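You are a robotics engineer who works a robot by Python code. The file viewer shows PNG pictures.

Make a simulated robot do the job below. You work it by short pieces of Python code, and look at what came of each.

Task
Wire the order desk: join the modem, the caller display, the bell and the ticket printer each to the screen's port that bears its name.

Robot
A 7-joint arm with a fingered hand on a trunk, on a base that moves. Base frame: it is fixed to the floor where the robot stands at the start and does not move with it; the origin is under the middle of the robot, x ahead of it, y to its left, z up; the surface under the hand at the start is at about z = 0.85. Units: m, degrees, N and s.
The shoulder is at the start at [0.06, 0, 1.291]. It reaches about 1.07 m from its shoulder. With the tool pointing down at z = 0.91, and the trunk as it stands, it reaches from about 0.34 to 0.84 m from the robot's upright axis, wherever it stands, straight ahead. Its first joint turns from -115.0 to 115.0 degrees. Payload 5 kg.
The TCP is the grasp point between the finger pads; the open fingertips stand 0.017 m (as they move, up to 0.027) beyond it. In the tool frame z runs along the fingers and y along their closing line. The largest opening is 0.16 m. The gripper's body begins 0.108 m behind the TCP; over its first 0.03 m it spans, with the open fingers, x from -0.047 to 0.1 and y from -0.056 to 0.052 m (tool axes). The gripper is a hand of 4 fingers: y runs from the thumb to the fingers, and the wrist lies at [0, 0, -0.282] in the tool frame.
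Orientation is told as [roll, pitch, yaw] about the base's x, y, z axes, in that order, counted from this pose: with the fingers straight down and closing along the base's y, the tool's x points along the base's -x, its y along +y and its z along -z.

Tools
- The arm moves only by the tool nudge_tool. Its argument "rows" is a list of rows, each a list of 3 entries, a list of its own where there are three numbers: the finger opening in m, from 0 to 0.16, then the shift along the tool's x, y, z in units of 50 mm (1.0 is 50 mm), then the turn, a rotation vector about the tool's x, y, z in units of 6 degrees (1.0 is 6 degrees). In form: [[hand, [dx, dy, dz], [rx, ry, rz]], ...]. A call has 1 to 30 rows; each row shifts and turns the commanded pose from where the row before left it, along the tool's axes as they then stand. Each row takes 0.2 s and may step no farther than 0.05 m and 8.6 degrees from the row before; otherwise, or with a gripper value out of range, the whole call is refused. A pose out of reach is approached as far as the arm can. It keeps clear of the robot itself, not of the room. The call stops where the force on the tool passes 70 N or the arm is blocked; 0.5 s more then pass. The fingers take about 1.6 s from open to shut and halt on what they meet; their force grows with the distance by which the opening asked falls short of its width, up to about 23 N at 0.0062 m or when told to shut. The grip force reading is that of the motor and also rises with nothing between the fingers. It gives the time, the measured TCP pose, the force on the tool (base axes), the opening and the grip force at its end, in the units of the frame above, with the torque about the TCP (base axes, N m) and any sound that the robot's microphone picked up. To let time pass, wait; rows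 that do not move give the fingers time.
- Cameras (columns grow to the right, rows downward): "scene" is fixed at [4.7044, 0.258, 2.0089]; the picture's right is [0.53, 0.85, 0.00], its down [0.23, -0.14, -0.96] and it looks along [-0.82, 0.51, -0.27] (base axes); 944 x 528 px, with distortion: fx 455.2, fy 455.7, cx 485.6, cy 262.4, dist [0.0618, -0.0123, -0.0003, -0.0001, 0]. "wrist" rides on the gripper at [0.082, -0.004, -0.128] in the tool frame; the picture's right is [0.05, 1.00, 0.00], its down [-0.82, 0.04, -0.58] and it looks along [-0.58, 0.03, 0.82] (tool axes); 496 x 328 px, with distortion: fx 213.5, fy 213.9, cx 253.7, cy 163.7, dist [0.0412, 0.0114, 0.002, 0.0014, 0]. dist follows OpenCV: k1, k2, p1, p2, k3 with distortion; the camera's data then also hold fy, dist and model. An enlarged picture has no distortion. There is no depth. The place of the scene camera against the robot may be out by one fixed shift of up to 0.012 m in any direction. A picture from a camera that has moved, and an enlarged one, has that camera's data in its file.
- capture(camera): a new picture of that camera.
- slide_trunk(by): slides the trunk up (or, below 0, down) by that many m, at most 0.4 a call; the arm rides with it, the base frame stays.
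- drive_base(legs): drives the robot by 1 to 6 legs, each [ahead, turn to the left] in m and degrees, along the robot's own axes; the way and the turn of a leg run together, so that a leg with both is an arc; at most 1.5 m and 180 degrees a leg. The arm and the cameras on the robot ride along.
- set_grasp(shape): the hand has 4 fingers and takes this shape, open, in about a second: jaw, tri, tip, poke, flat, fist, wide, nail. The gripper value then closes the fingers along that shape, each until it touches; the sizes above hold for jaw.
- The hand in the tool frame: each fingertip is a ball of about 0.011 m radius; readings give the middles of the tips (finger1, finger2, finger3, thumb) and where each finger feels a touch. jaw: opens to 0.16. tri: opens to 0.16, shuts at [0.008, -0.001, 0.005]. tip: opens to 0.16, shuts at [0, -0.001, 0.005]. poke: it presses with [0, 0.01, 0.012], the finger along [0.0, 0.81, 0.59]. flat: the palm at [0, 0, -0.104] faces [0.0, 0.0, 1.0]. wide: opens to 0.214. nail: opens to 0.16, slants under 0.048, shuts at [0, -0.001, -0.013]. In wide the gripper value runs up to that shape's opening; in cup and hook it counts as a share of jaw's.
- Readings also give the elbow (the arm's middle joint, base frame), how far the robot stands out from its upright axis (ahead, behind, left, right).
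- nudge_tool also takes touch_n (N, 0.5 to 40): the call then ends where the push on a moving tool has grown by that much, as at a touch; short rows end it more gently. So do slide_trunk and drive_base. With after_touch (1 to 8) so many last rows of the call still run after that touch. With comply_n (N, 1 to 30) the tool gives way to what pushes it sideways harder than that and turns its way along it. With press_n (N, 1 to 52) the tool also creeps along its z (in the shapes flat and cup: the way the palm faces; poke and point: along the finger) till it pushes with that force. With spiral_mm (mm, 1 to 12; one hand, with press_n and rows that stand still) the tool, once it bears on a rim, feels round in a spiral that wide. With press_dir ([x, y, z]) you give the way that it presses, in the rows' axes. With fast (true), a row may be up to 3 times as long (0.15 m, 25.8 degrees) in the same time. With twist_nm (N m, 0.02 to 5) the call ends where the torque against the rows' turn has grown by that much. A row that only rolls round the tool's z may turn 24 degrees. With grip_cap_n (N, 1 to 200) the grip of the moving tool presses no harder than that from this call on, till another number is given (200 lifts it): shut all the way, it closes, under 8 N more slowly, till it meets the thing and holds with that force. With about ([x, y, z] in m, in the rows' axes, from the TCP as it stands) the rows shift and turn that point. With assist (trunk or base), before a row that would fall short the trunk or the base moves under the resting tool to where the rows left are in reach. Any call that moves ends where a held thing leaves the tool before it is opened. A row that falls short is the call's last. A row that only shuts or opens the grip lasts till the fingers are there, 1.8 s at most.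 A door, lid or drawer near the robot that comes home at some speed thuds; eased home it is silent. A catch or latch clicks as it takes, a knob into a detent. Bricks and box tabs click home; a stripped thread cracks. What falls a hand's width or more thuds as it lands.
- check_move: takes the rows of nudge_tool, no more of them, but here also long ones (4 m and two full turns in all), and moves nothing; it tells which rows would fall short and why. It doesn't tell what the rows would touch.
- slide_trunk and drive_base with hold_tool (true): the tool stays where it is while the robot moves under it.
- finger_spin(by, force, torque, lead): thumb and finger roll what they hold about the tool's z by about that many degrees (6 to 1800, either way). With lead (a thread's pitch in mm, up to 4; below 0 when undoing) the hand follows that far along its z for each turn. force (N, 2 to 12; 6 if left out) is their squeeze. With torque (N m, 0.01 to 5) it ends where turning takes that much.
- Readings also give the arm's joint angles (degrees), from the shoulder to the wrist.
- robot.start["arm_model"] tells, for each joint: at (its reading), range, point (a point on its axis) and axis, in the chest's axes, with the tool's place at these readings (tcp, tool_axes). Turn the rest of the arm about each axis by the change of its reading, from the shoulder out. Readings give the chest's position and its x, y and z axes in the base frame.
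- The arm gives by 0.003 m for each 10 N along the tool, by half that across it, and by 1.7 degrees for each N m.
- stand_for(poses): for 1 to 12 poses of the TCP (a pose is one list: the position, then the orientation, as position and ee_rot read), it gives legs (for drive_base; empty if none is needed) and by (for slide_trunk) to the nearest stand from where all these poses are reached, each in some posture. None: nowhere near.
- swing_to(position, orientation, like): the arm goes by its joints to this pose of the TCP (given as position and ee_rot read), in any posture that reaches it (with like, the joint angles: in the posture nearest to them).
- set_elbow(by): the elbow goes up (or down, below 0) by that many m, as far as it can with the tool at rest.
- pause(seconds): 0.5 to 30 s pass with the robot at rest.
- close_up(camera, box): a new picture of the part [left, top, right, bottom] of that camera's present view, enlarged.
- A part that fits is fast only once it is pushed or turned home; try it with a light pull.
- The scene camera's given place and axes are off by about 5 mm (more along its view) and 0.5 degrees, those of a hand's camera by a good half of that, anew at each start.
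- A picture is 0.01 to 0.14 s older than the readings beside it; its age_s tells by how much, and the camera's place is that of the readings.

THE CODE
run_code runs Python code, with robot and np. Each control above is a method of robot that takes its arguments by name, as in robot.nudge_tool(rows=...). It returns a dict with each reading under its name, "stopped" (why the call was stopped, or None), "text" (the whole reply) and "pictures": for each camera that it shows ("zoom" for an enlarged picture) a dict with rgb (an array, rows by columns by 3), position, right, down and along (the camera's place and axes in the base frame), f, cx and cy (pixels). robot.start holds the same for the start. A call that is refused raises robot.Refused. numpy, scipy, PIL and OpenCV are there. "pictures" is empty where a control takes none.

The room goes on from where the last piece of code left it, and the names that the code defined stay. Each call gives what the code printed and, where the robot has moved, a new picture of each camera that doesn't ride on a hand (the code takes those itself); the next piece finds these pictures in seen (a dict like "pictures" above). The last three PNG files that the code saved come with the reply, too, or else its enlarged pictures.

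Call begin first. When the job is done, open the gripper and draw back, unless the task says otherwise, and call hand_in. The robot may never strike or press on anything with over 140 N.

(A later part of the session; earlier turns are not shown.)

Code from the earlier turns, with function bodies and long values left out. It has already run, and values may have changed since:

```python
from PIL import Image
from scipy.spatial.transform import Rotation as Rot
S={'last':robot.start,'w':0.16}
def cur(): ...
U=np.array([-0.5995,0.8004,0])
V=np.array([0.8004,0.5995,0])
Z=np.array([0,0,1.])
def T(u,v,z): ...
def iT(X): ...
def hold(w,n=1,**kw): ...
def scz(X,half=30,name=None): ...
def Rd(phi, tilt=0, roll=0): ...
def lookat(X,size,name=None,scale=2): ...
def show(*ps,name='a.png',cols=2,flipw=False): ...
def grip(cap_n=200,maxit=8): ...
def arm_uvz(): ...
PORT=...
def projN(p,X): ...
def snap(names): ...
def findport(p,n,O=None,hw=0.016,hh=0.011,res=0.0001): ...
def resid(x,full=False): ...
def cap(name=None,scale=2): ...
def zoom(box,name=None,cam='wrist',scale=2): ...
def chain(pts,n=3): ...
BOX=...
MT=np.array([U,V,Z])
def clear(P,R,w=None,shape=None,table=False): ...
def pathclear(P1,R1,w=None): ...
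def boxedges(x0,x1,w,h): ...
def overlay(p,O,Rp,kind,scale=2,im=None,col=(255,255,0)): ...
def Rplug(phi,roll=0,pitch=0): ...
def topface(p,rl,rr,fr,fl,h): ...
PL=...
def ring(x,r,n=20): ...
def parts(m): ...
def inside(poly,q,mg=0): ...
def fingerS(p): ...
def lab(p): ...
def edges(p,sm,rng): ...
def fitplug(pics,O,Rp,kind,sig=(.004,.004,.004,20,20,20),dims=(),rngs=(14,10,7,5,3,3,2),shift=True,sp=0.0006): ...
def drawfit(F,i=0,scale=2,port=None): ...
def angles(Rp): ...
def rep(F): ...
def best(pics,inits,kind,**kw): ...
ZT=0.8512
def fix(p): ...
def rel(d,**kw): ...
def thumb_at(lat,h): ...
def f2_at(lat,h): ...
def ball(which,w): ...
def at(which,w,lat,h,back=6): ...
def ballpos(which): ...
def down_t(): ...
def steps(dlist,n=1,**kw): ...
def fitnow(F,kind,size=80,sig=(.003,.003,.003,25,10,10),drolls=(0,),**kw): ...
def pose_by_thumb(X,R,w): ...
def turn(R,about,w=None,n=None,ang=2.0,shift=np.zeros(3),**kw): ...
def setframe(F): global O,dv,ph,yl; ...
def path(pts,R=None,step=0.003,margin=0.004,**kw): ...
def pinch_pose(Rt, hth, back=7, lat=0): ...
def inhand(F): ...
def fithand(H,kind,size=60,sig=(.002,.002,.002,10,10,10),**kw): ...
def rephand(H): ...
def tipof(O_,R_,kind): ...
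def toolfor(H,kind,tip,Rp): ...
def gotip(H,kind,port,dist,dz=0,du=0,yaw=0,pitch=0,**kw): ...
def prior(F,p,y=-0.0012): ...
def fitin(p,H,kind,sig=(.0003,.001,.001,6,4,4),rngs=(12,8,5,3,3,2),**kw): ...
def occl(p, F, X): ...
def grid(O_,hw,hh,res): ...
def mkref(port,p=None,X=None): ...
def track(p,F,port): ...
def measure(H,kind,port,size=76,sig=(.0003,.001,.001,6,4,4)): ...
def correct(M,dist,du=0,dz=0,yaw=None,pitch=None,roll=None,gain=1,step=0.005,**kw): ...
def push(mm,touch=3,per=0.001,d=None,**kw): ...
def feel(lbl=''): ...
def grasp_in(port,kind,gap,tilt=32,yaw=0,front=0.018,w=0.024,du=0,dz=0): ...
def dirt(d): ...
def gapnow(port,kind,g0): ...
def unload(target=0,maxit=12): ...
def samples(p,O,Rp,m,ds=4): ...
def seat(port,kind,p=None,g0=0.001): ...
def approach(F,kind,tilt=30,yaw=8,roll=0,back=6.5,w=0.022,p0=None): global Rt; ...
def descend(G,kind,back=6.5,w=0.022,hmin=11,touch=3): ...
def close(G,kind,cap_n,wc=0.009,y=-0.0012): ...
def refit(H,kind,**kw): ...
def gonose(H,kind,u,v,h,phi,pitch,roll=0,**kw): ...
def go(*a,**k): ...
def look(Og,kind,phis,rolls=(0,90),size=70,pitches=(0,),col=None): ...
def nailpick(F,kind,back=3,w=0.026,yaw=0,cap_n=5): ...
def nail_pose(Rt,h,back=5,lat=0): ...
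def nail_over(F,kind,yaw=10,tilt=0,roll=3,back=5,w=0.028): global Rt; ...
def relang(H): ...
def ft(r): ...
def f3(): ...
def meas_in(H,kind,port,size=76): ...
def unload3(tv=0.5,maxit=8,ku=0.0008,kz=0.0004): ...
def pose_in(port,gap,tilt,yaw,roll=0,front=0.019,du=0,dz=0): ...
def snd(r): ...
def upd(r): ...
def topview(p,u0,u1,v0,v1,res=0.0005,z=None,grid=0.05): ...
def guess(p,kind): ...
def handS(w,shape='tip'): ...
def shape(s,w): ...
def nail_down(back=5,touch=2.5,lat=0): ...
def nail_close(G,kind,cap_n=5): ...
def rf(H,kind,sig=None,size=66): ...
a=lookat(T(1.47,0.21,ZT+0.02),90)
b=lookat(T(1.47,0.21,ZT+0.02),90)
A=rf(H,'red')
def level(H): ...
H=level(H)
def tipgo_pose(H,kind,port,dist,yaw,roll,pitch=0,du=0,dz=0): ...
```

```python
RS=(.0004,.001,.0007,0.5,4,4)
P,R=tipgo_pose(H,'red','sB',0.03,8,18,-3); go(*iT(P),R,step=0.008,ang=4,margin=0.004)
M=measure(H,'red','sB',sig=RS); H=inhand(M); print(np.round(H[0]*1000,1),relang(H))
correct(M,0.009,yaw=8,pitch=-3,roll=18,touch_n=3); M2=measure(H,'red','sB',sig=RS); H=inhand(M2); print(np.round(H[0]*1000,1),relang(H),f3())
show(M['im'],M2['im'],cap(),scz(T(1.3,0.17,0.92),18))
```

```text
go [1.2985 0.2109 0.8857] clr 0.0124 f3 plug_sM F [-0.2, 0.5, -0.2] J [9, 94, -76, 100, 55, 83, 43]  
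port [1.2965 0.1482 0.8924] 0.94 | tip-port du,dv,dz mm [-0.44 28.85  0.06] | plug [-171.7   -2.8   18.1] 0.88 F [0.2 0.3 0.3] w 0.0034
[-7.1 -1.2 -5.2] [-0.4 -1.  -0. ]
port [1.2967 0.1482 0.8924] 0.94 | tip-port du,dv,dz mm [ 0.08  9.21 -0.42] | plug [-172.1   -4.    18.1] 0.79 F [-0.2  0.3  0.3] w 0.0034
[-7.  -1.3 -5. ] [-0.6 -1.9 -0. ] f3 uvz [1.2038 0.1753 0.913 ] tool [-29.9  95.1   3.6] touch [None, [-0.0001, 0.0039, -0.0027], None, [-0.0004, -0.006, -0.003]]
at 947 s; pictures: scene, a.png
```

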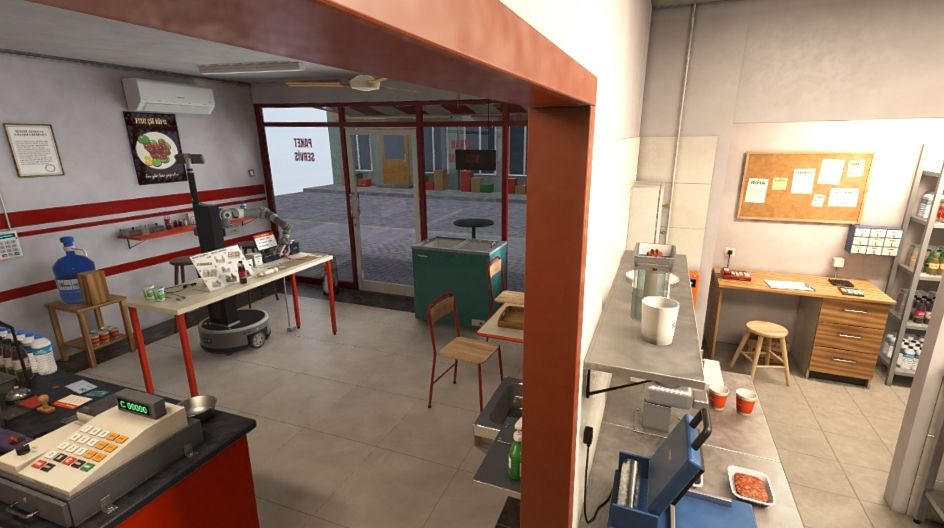

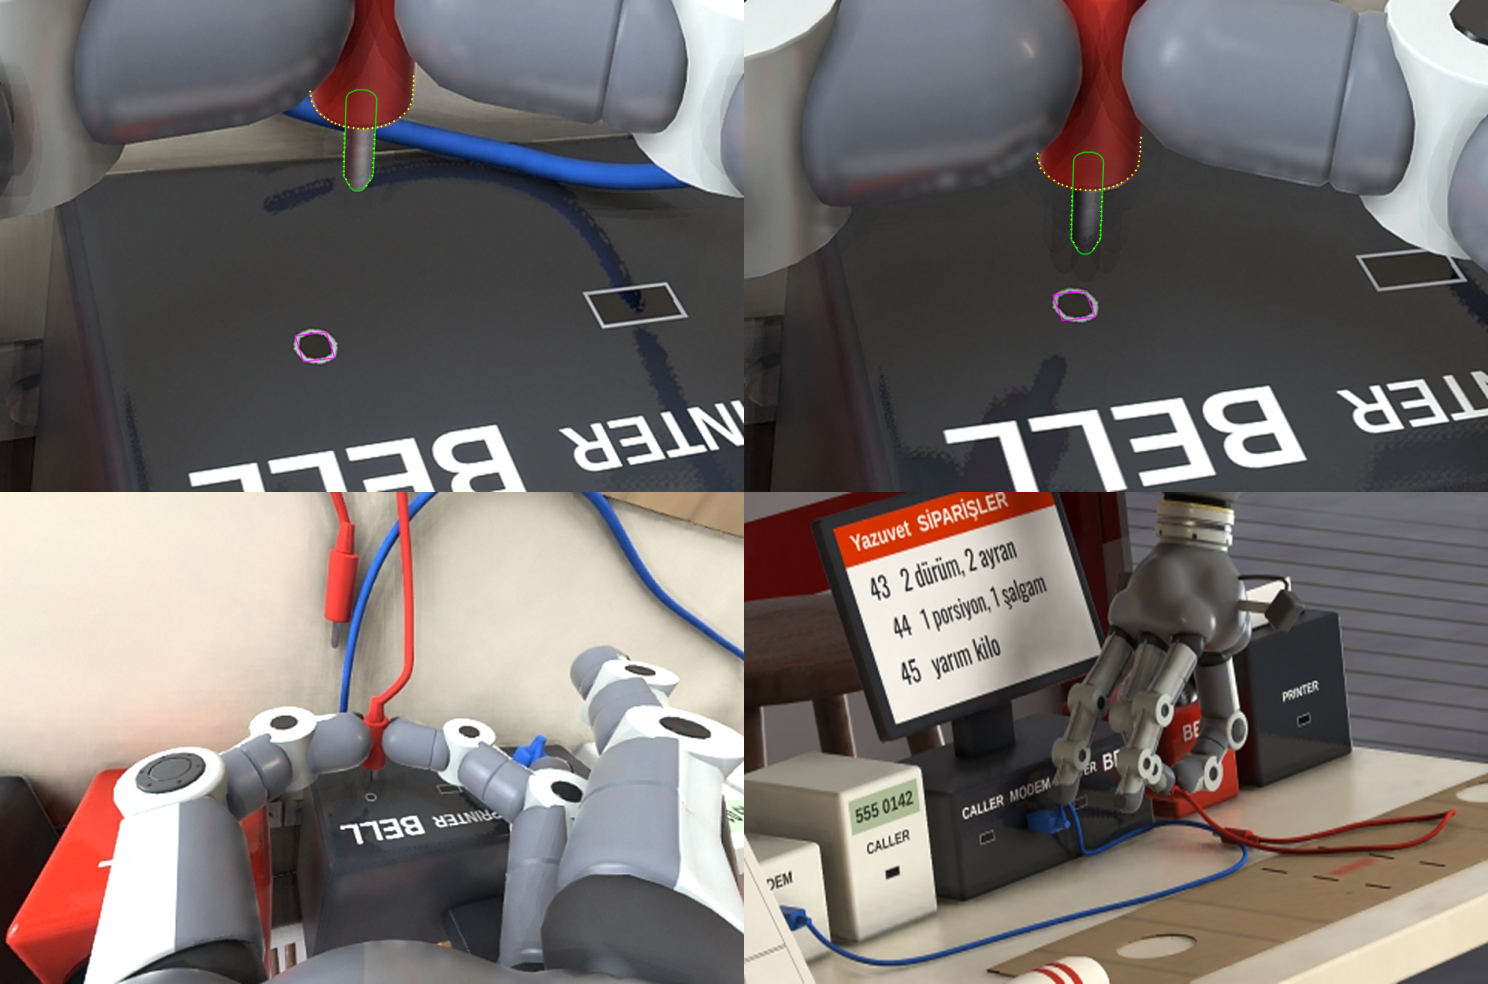

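```python
arm_uvz()
correct(M2,0.002,touch_n=3,step=0.002); M=measure(H,'red','sB',sig=RS); print(np.round(inhand(M)[0]*1000,1),relang(inhand(M)),f3())
if np.hypot(M['e'][0],M['e'][2])>0.0005:
    correct(M,0.0015,step=0.002); M=measure(H,'red','sB',sig=RS)
r=push(8,3); print(f3(),np.round(MT@r['ft_torque'],2))
M2=meas_in(H,'red','sB')
show(M['im'],M2['im'])
```

```text
elbow [ 1.4793 -0.1817  1.2522] wrist [1.3854 0.1891 1.1532]
port [1.2967 0.1482 0.8934] 0.94 | tip-port du,dv,dz mm [-0.54  1.   -0.29] | plug [-172.2   -3.7   18.1] 0.81 F [-0.1  0.6  0.6] w 0.0034
[-7.1 -1.2 -5.1] [-0.5 -1.5 -0. ] f3 uvz [1.2031 0.167  0.9145] tool [-29.9  95.1   3.6] touch [None, [-0.0003, 0.0042, -0.0026], None, [0.0003, -0.0069, -0.003]]
port [1.2967 0.1482 0.8932] 0.93 | tip-port du,dv,dz mm [-0.52  1.01 -0.34] | plug [-172.1   -3.5   18.1] 0.81 F [-0.   0.6  0.1] w 0.0034
push [ 1.  -4.1 -0.2] F [ 0.4 -0.3  0.9] stopped in row 8: the force on the tool  | sound: []
f3 uvz [1.2041 0.1629 0.9142] tool [-29.9  95.1   3.6] touch [None, [-0.0019, 0.0035, -0.0029], None, [0.0023, -0.007, -0.0037]] [0.02 0.01 0.02]
tip-port [-0.2 -3.1 -0. ] 0.97 plug [-171.7   -3.    17.7] 0.96 inhand [-6.9 -0.9 -4.8] [-0.7 -0.8  0.4] F [-0.9 -0.5  0.4] w 0.0036
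at 952 s; pictures: scene, a.png
```

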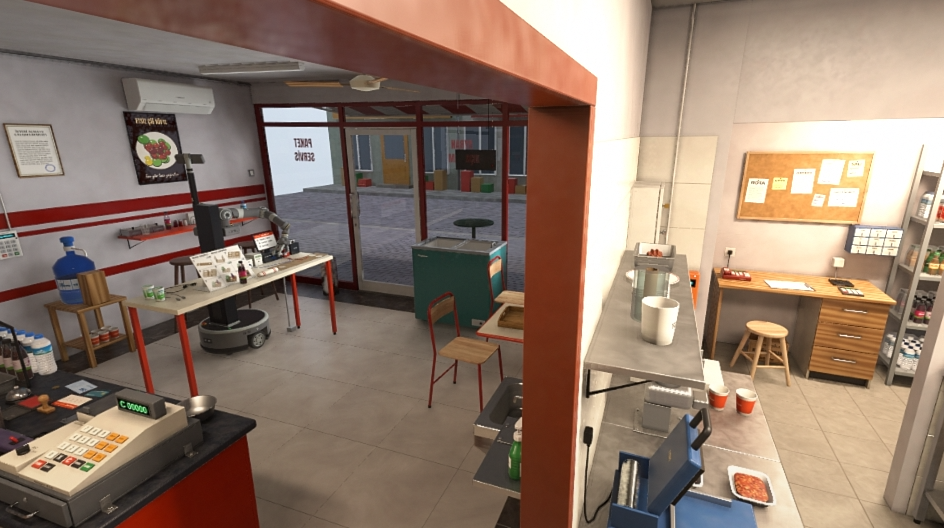

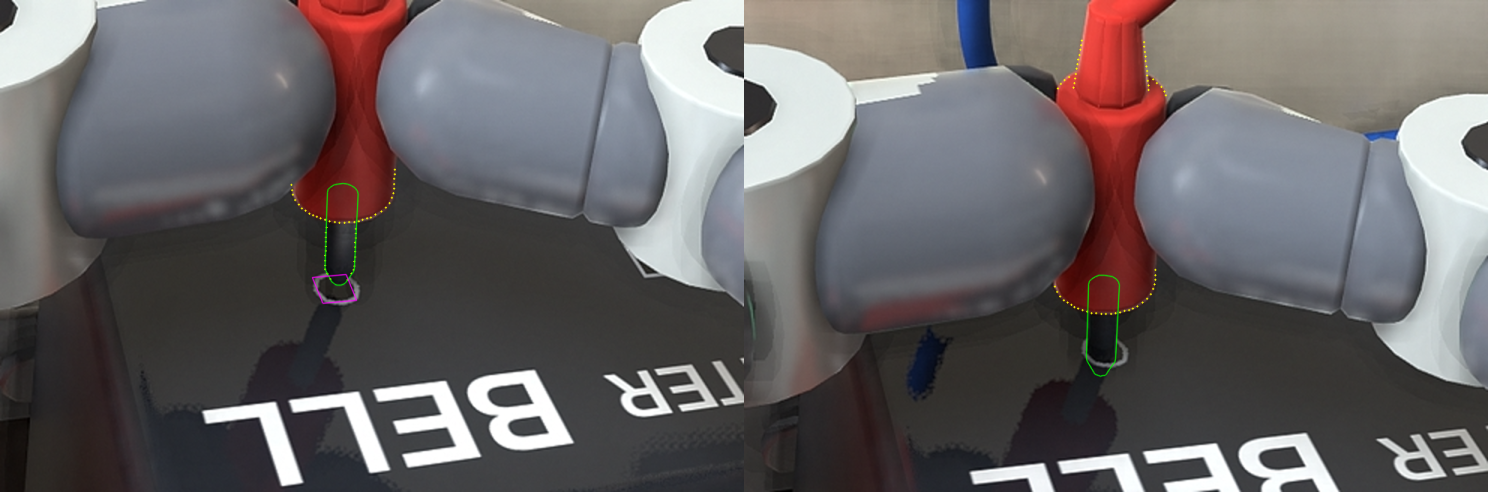

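```python
def tch(): 
    t=S['last'].get('touch') or [None]*4; return [None if x is None else np.round(np.array(x)*1000).astype(int).tolist() for x in t]
M=M2; ims=[]
for i in range(3):
    yv=cur()[1][:,1]; yv=yv-V*(yv@V)
    steps([yv*0.0007-V*0.0007]*2); M=meas_in(inhand(M),'red','sB'); ims.append(M['im']); print(tch())
    f=MT@S['last']['mean force']
    if abs(f).max()>5 or S['last']['touch'][2]: break
show(*ims)
```

```text
tip-port [-0.4 -3.5 -0.3] 0.96 plug [-172.    -1.8   16. ] 0.94 inhand [-6.8 -1.1 -4.6] [-0.1  0.3  2.1] F [ 1.6  2.5 -0.8] w 0.0036 
[None, [0, 4, -3], None, [-2, -6, -4]]
tip-port [-0.5 -4.9 -0.4] 0.97 plug [-174.1   -2.5   13.3] 0.96 inhand [-5.8 -1.9 -3.9] [ 1.6 -0.9  4.7] F [ 1.7  2.6 -0.2] w 0.0033 
[None, [4, 4, -3], None, [-2, -8, -2]]
tip-port [-0.7 -5.9 -0.8] 0.97 plug [-175.1   -3.2   12.5] 0.97 inhand [-5.7 -2.3 -3.7] [ 2.2 -1.7  5.7] F [ 2.9  4.5 -1.2] w 0.0032 
[None, [6, 4, -3], None, [-4, -8, -2]]
at 955 s; pictures: scene, a.png
```

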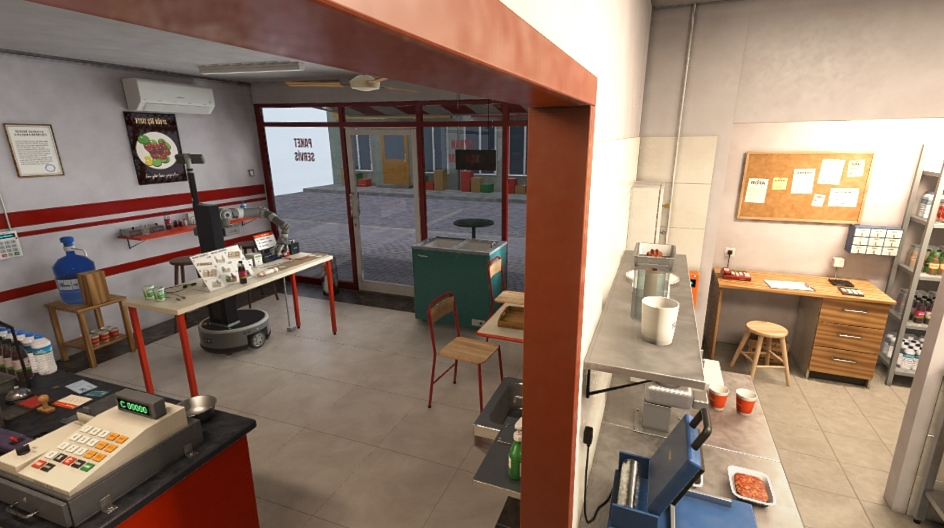

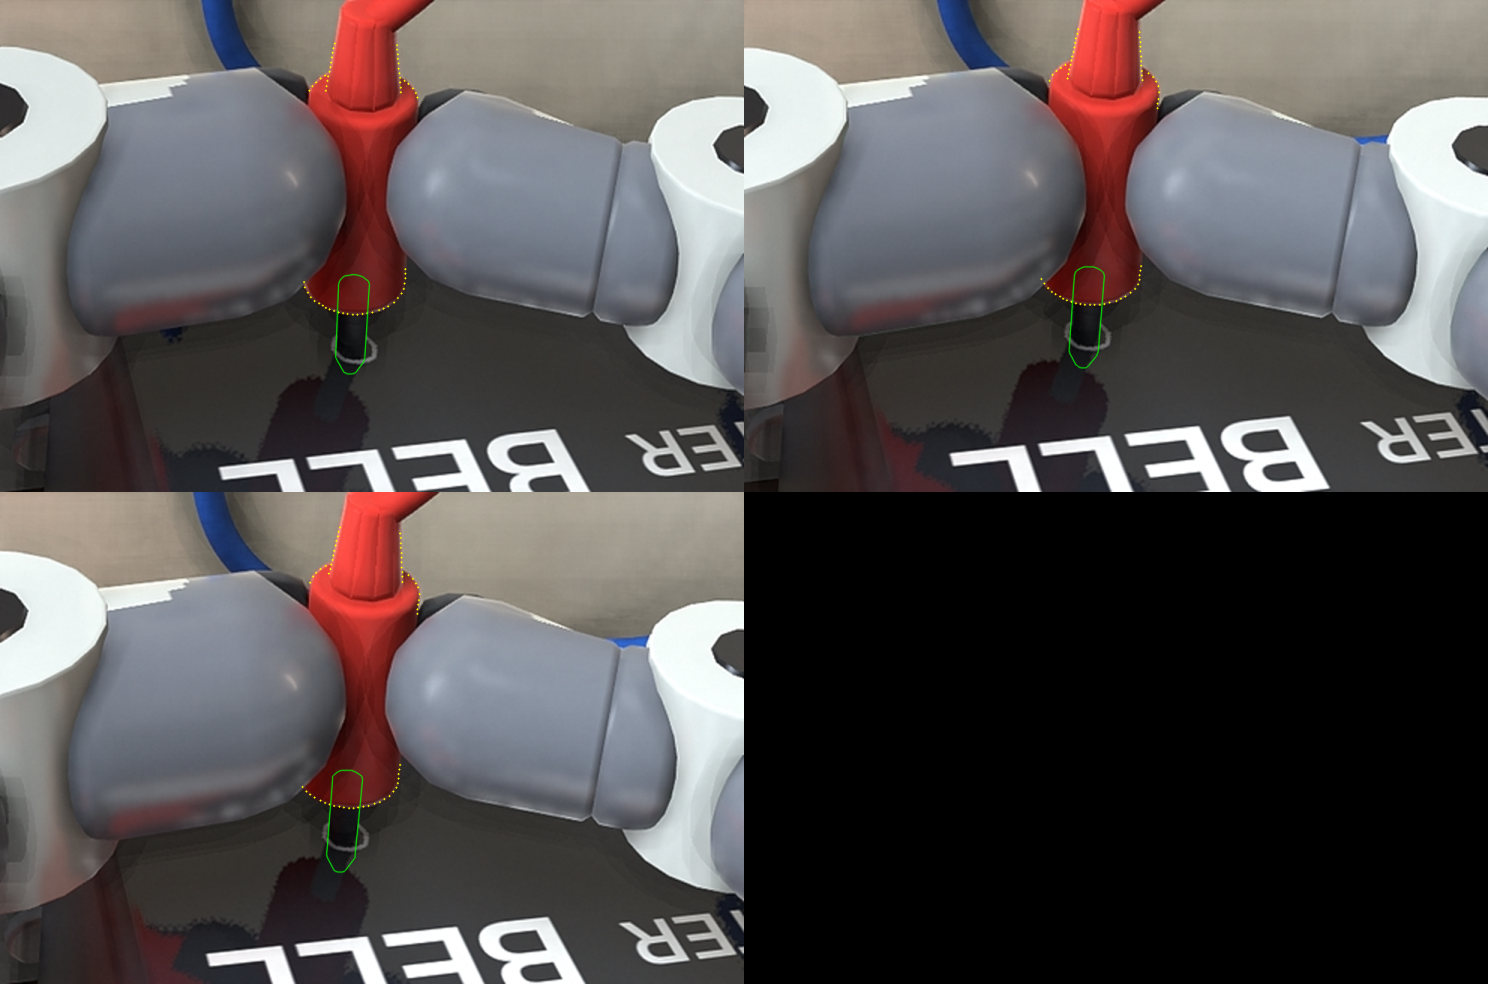

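```python
ims=[]
for i in range(2):
    steps([-V*0.0008]*2); M=meas_in(inhand(M),'red','sB'); ims.append(M['im']); print(tch(),f3()[:40])
    f=MT@S['last']['mean force']
    if abs(f).max()>7 or S['last']['touch'][2]: break
show(*ims)
```

```text
tip-port [-1.3 -7.  -1.5] 0.96 plug [-175.3   -4.7   11.4] 0.96 inhand [-4.7 -2.2 -3.2] [ 2.4 -3.2  7. ] F [ 2.7  6.3 -0.6] w 0.0032 f3
[None, [6, 4, -3], [-40, 91, -8], [-1, -8, -3]] f3 uvz [1.2001 0.1568 0.9147] tool [-29.
at 956 s; pictures: scene, a.png
```

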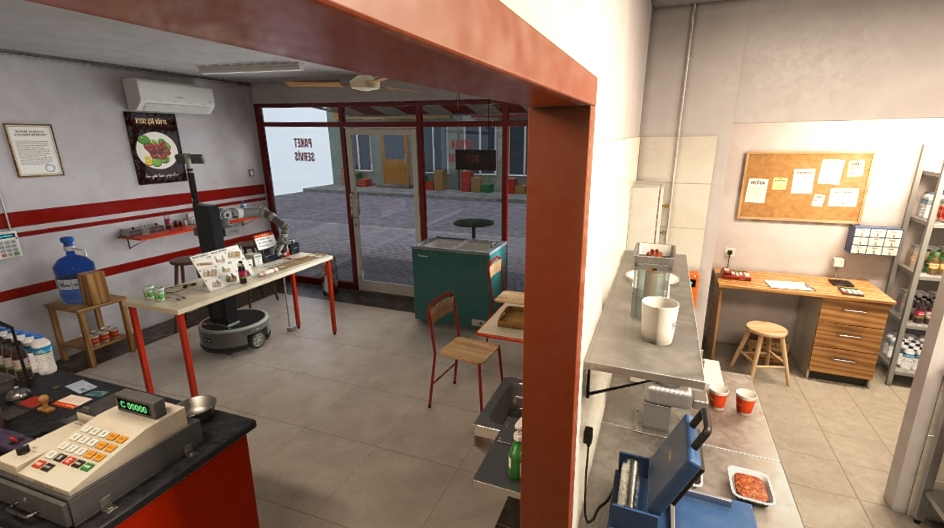

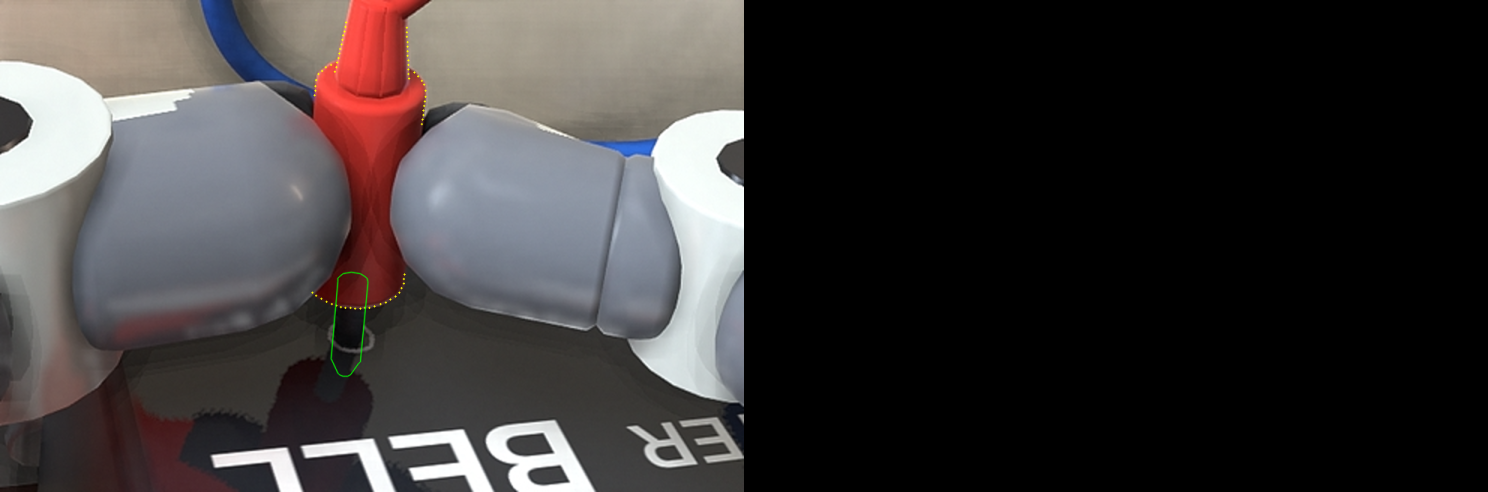

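```python
def depth_in(M,kind):
    # slide the fitted plug along the camera ray until its axis meets the port
    p=M['pics'][0]; w=M['O']-p['position']; w/=np.linalg.norm(w); a=M['R'][:,0]; t,l=np.linalg.lstsq(np.c_[w,a],M['X']-M['O'],rcond=None)[0]
    m=PL[kind]; g=l-m['L']/2; print('  gap %.1f depth %.1f rayshift %.1f'%(g*1000,(m['tl']-g)*1000,t*1000)); return g
depth_in(M,'red')
unload3(1.5)
M=meas_in((np.array([-0.0055,-0.0012,-0.005]),inhand(M)[1]),'red','sB'); depth_in(M,'red'); ims=[M['im']]
r=hold(0.008,5); print(ft(r),tch())
M=meas_in((np.array([-0.0055,-0.0012,-0.005]),inhand(M)[1]),'red','sB'); depth_in(M,'red'); ims.append(M['im'])
show(*ims)
```

```text
gap 7.8 depth 5.6 rayshift -2.6
unload [1.2954 0.1725 0.8873] [-1.1  2.   0.5]
tip-port [-0.7 -5.6 -0.5] 0.97 plug [-174.2   -3.7   10. ] 0.98 inhand [-4.2 -1.8 -3.9] [ 1.7 -1.9  8.1] F [-1.4  1.2  0.4] w 0.0027 f3
  gap 8.3 depth 5.1 rayshift -1.1
w 0.0081 g 0.1 f1 [29.7, 95.9, 3.8] f2 [-0.2, 14.0, -10.7] f3 [-30.0, 97.5, 2.8] th [0.4, -18.0, -13.6] [None, None, [-40, 93, -8], None]
tip-port [-0.4 -5.  -0.3] 0.96 plug [-175.6   -2.    13.2] 0.98 inhand [-4.1 -0.5 -3.9] [ 3.4 -0.7  5. ] F [ 0.2  0.7 -0.4] w 0.0081 f3
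  gap 8.7 depth 4.7 rayshift -0.6
at 961 s; pictures: scene, a.png
```

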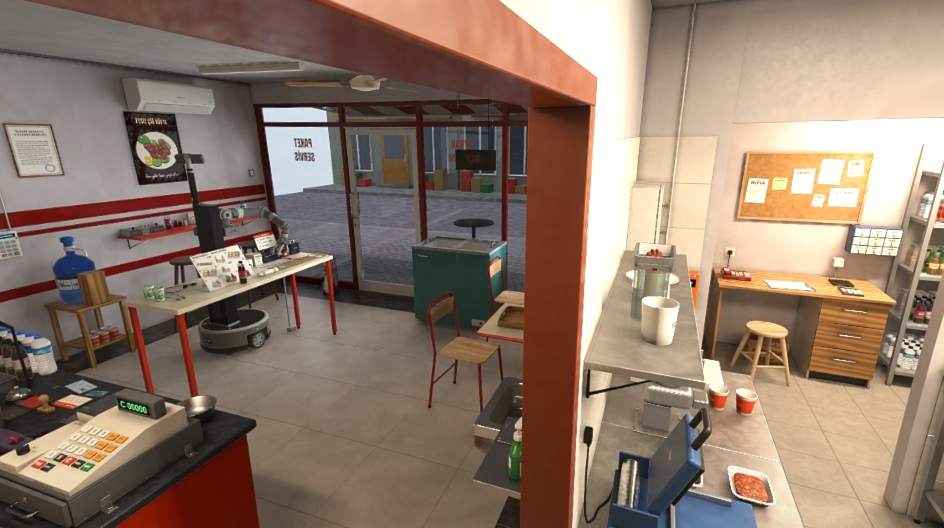

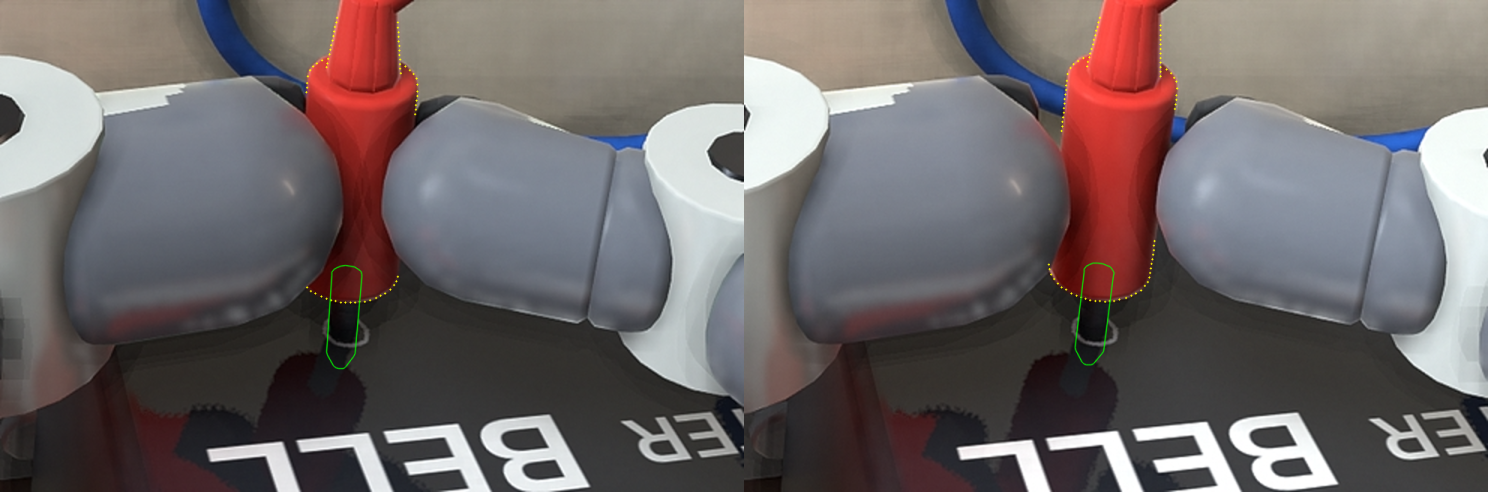

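```python
steps([V*0.001]*2); r=hold(0.016,4); print(tch())
zt=-cur()[1][:,2]
r=steps([zt*0.004+V*0.001]*9); print(tch(),r['contact_force']); a=lookat(T(*PORT['sB'])+V*0.02,76)
go(1.30,0.225,0.945,Rd(-180,5),margin=0.003,ang=4)
shape('tip',0.022)
go(1.296,0.21,0.925,Rd(-180,-3),w=0.05,margin=0.003); upd(robot.pause(seconds=0.5))
def seat(port,kind,p=None,g0=0.001):
    m=PL[kind]; p=p or lookat(T(*PORT[port])+V*(0.011+g0/2)+Z*0.003,64); S['notongue']=True
    try: F=best([p],[(T(*PORT[port])+V*(m['L']/2+g0)+U*du,Rplug(-180)) for du in(0,0.0015,-0.0015)],kind,sig=(.003,.001,.0008,0.5 if kind=='red' else 3,3,4)); F['im']=drawfit(F)
    finally: S['notongue']=False
    X,s_=track(p,F,port); w=F['O']-p['position']; w/=np.linalg.norm(w); a=F['R'][:,0]; t,l=np.linalg.lstsq(np.c_[w,a],X-F['O'],rcond=None)[0]
    F['gap']=l-m['L']/2; F['X']=X; F['Oc']=F['O']+w*t
    print(port,'gap body-face mm %.2f'%((l-m['L']/2)*1000),'ray shift %.1f'%(t*1000),angles(F['R']),'%.2f %.2f'%(F['score'],s_),'port',iT(X)); return F
F=seat('sB','red',g0=0.0085)
show(a,F['im'],cap())
```

```text
[None, None, None, None]
[None, None, None, None] [0.0, 0.9, -0.4]
go [1.3014 0.2269 0.9444] clr 0.0176 thumb bell F [0.2, 0.0, 0.2] J [20, 80, -74, 102, 54, 92, 34]  
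tip 0.0212
go [1.2957 0.2082 0.9265] clr 0.0207 f3 sbase F [0.7, 1.3, -0.7] J [13, 83, -74, 112, 67, 83, 32]  
sB gap body-face mm 8.56 ray shift -3.1 [-175.5   -2.9   -0. ] 0.99 0.97 port [1.2961 0.1482 0.894 ]
at 973 s; pictures: scene, a.png
```

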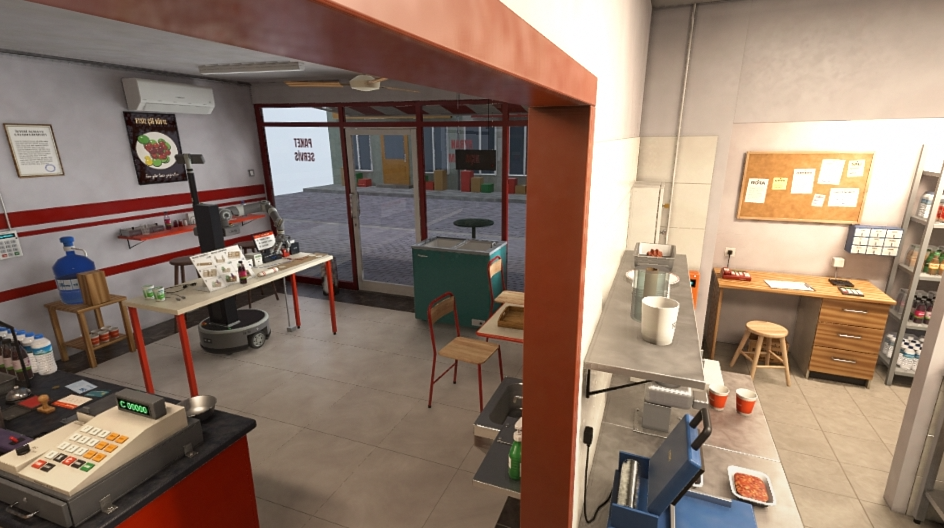

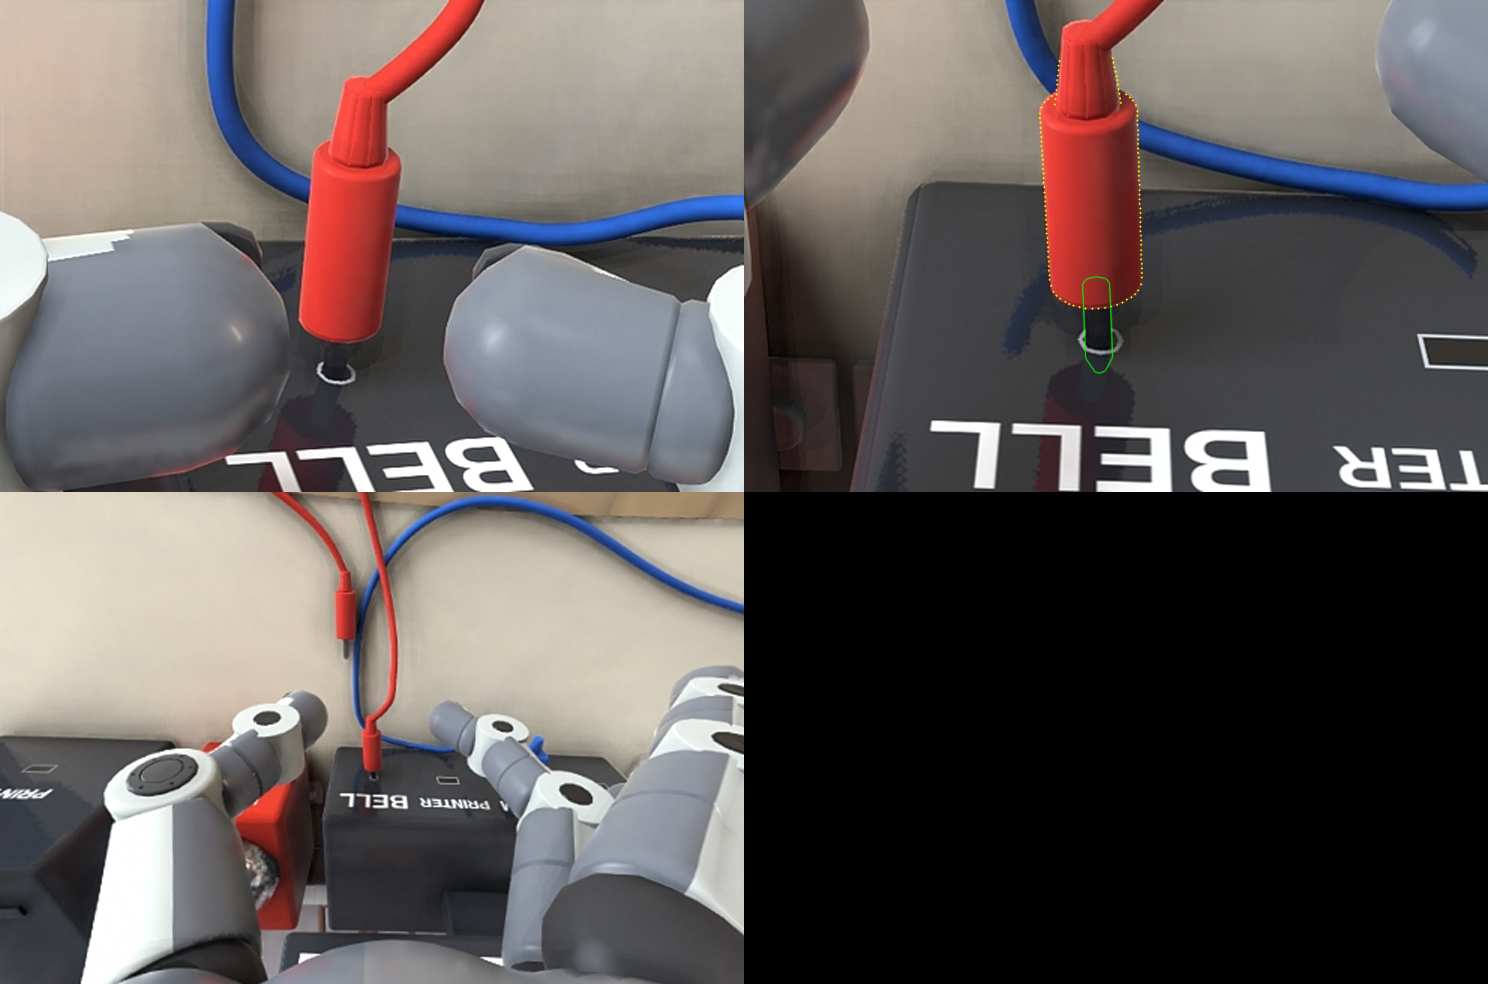

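```python
def pinch_err(G,kind,front):
    # offset (world) that would bring the pinch point on to the plug's axis, `front` behind the body's front
    P,R=cur(); Q=P+R@np.array([0,-0.001,0.005]); a=G['R'][:,0]; Oc=G['Oc']
    tgt=Oc+a*(PL[kind]['L']/2-front); return tgt-Q
def look_in(port,kind,F):
    upd(robot.pause(seconds=0.5)); m=PL[kind]; p=lookat(F['Oc']+Z*0.008,76); S['notongue']=True
    try: G=best([p],[(F['Oc']+Z*dz+U*du,F['R']) for dz in(0,.0015,-.0015) for du in(0,.0015,-.0015)],kind,sig=(.002,.002,.002,0.5 if kind=='red' else 2,1.5,1.5),rngs=(7,5,3,3,2)); G['im']=drawfit(G)
    finally: S['notongue']=False
    X,s_=track(p,G,port); w=G['O']-p['position']; w/=np.linalg.norm(w)
    # keep the known distance from the face: slide along the ray
    t=((X@V+F['gap']+m['L']/2)-G['O']@V)/(w@V); G['Oc']=G['O']+w*t; G['X']=X; G['gap']=F['gap']
    print('plug',iT(G['Oc']),angles(G['R']),'%.2f %.2f'%(G['score'],s_),'ray %.1f'%(t*1000),'port',iT(X)); return G
def straddle(port,kind,F,tilt,yaw,roll,front,w):
    Rt=Rd(-180+yaw,tilt,roll); Q=F['Oc']+F['R'][:,0]*(PL[kind]['L']/2-front); P=Q-Rt@np.array([0,-0.001,0.005])
    S['loaded']=True; print('home clearance',[(float(c[0]),c[1],c[2]) for c in clear(P-V*F['gap'],Rt,0.010,'tip',table=True)[:3]]); S['loaded']=False
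    up=np.cross(-V,Rt[:,1]); up*=np.sign(up[2])
    go(*iT(P+up*0.034+V*0.008),Rt,w=w,margin=0.002,ang=5)
    go(*iT(P+up*0.012+V*0.002),margin=0.001,step=0.006)
    G=look_in(port,kind,F); d=pinch_err(G,kind,front); print('move',np.round(MT@d*1000,1))
    steps([d/4]*4,touch_n=3)
    G=look_in(port,kind,G); d=pinch_err(G,kind,front); print('rest',np.round(MT@d*1000,1),tch())
    if np.linalg.norm(d)>0.0008: steps([d/2]*2)
    return G
G=straddle('sB','red',F,42,3,22,0.019,0.021)
show(G['im'],cap())
```

```text
home clearance [(0.0054, 'thumb', 'sbase'), (0.0073, 'f3', 'sbase'), (0.0078, 'f2', 'sbase')]
go [1.312  0.1879 0.926 ] clr 0.02 f3 sbase F [-0.1, 0.0, 0.0] J [40, 87, -58, 58, -2, 135, 45]  
go [1.304  0.1817 0.9068] clr 0.0158 thumb sbase F [0.2, 1.2, -0.3] J [40, 89, -58, 60, 1, 132, 46]  
plug [1.2978 0.1698 0.8898] [-175.9   -2.8   -0. ] 0.84 0.97 ray 0.0 port [1.2961 0.1482 0.891 ]
move [ -5.3  -2.7 -13.7]
plug [1.2983 0.1698 0.8902] [-176.    -2.7   -0.1] 0.81 0.95 ray -0.1 port [1.2966 0.1482 0.8913]
rest [ 1.8 -0.3 -0.4] [None, None, None, None]
at 979 s; pictures: scene, a.png
```

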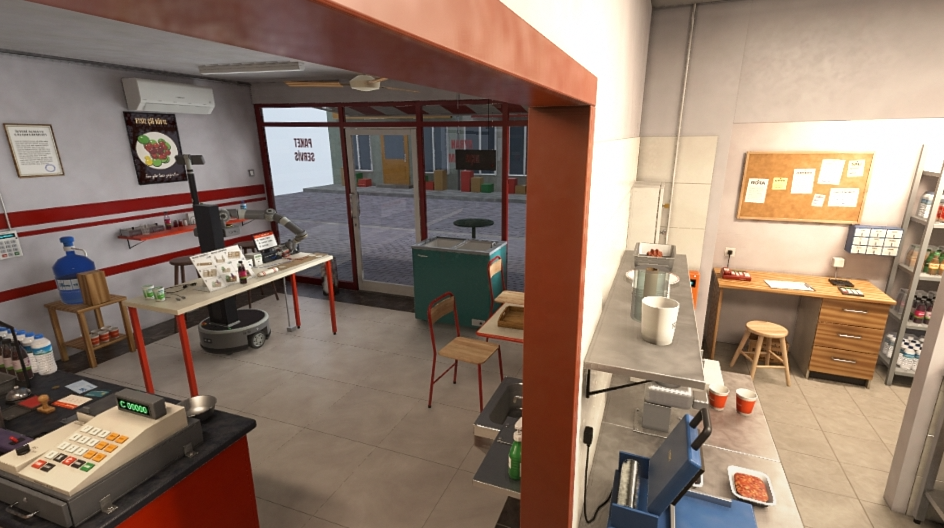

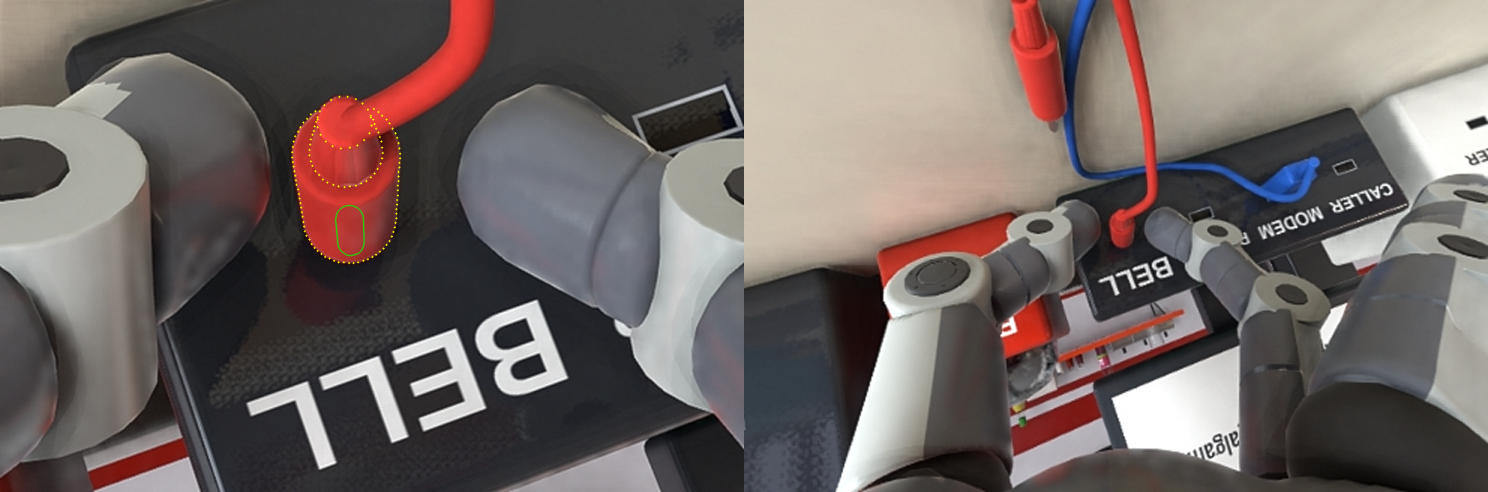

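```python
r=grip(200); print(np.round(MT@r['contact_force'],1))
steps([(-U*0.0015+Z*0.001)/2]*2); f=feel('straight'); v0=iT(cur()[0])[1]
def press(n,rows=10):
    r=steps([[0,0,0]]*rows,press_n=n,press_dir=dirt(-V)); print('press',n,r['stopped'],np.round(MT@r['contact_force'],1),iT(cur()[0]),'w',r['width'],tch(),snd(r)); return r
r=press(10,10); a=lookat(cur()[0],76)
if not snd(r): r=press(18,10)
b=lookat(cur()[0],76); print('advance',(v0-iT(cur()[0])[1])*1000)
show(a,b)
```

```text
grip 0.0085 23.3 [[0.0298, 0.0939, 0.0046], [-0.0001, 0.0141, 0.0064], [-0.0294, 0.0943, 0.0053], [0.0003, -0.0142, 0.0028]] [None, [0.0006, 0.0073, 0.0061], None, [0.0004, -0.0044, 0.0033]]
[-0.4 -1.4  0.2]
straight TCP [1.2991 0.1794 0.8927] F [ 1.  1. -0.] []
press 10 None [ 0.3  9.4 -0.6] [1.2985 0.1748 0.8943] w 0.0086 [None, [0, 7, 6], None, [0, -5, 4]] []
!! ['heard: snap']
press 18 None [ 1.6 18.6  0.1] [1.2991 0.1675 0.8939] w 0.0087 [None, [0, 7, 5], None, [2, -5, 4]] ['heard: snap']
advance 11.860249999999878
at 988 s; pictures: scene, a.png
```

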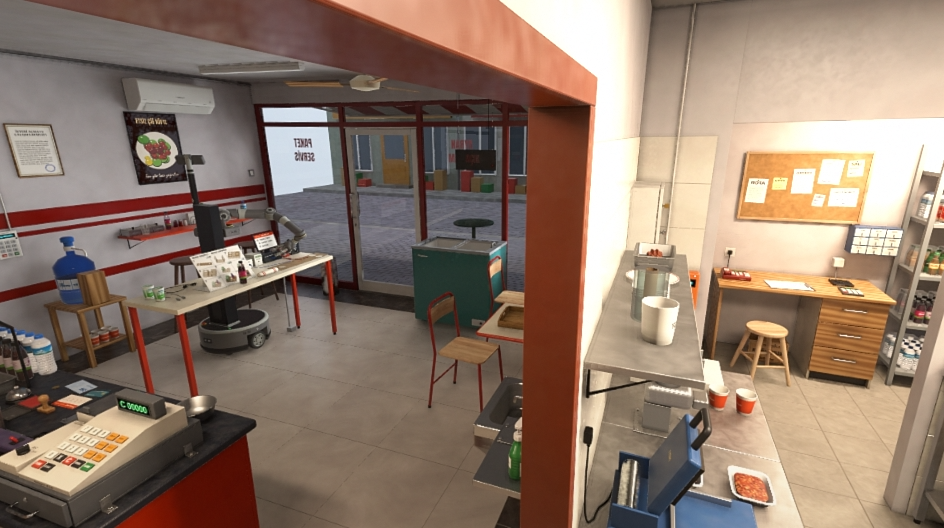

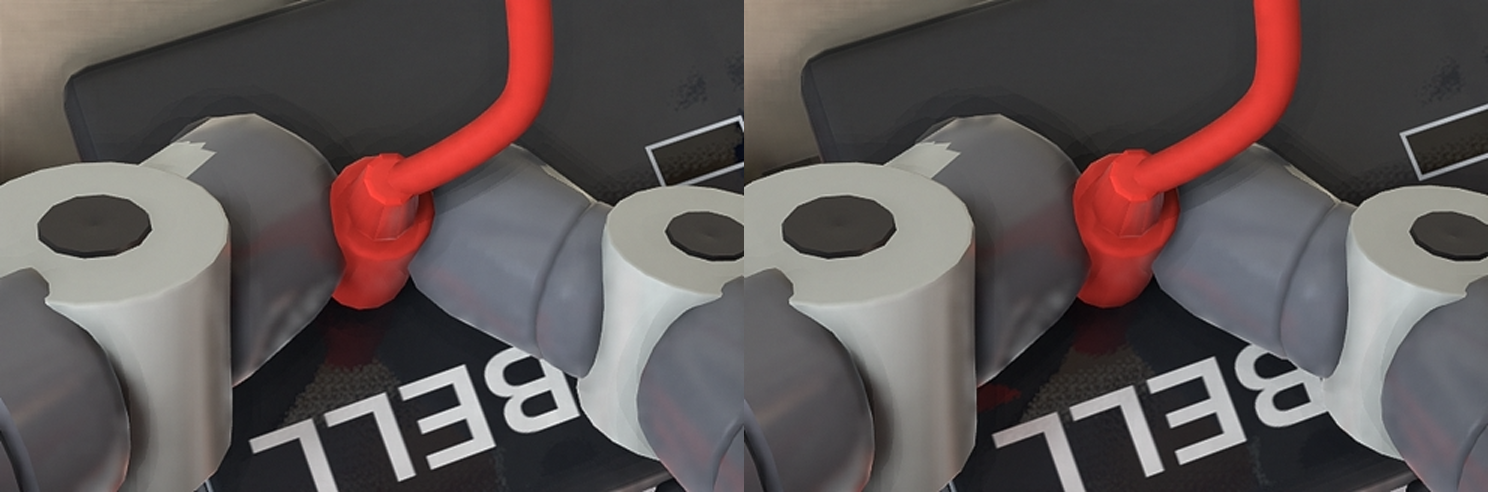

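```python
def finish(port,kind,w=0.024):
    unload(); v1=iT(cur()[0])[1]; unload(-4); print('pull moved mm',round((iT(cur()[0])[1]-v1)*1000,1)); unload(); unload3(0,maxit=4)
    hold(w-0.009,3); hold(w,4); print(tch())
    up=np.cross(-V,cur()[1][:,1]); up*=np.sign(up[2])
    r=steps([V*0.001+up*0.004]*9); print(tch(),r['contact_force'])
    u=PORT[port][0]
    go(u,0.21,0.945,Rd(-180,10),w=0.05,margin=0.003,ang=5)
    go(u,0.205,0.93,Rd(-180,-6),margin=0.003,ang=5); upd(robot.pause(seconds=0.5))
    F=seat(port,kind); m=PL[kind]
    BOX['plug_'+port]=[u-m['W']/2,u+m['W']/2,0.148,0.178,0.885,0.897]
    return F
F=finish('sB','red',0.021)
a=cap()
go(1.33,0.30,0.98,Rd(-180,-15),w=0.16); upd(robot.pause(seconds=0.5)); b=cap()
Image.fromarray(topview(b,1.1,1.6,0.13,0.5)).save('t.png')
show(F['im'],a,b)
```

```text
unload [1.2984 0.1684 0.8948] [-0.1  0.5  0.2]
unload [1.2982 0.1687 0.8946] [ 0.4 -3.4 -0.6]
pull moved mm 0.4
unload [1.2983 0.1686 0.895 ] [ 0.  -1.1 -1.9]
unload [1.2983 0.1686 0.8947] [ 0.5 -0.3 -0.3]
[None, None, None, None]
[None, None, None, None] [-0.6, 0.7, -0.4]
go [1.2968 0.2094 0.9458] clr 0.0147 thumb bell F [0.3, -0.1, 0.0] J [23, 75, -69, 100, 46, 91, 36]  
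go [1.2944 0.2066 0.9291] clr 0.0164 f3 sbase F [0.8, -0.2, 0.5] J [12, 78, -72, 115, 69, 75, 34]  
sB gap body-face mm -0.39 ray shift -0.9 [-180.    -0.1    0. ] 0.98 0.98 port [1.2949 0.1482 0.8922]
go [1.328  0.2995 0.9808] clr 0.0254 f3 sbase F [-0.1, 1.0, 0.1] J [15, 78, -77, 104, 68, 73, 41]
at 1007 s; pictures: scene, t.png, a.png
```

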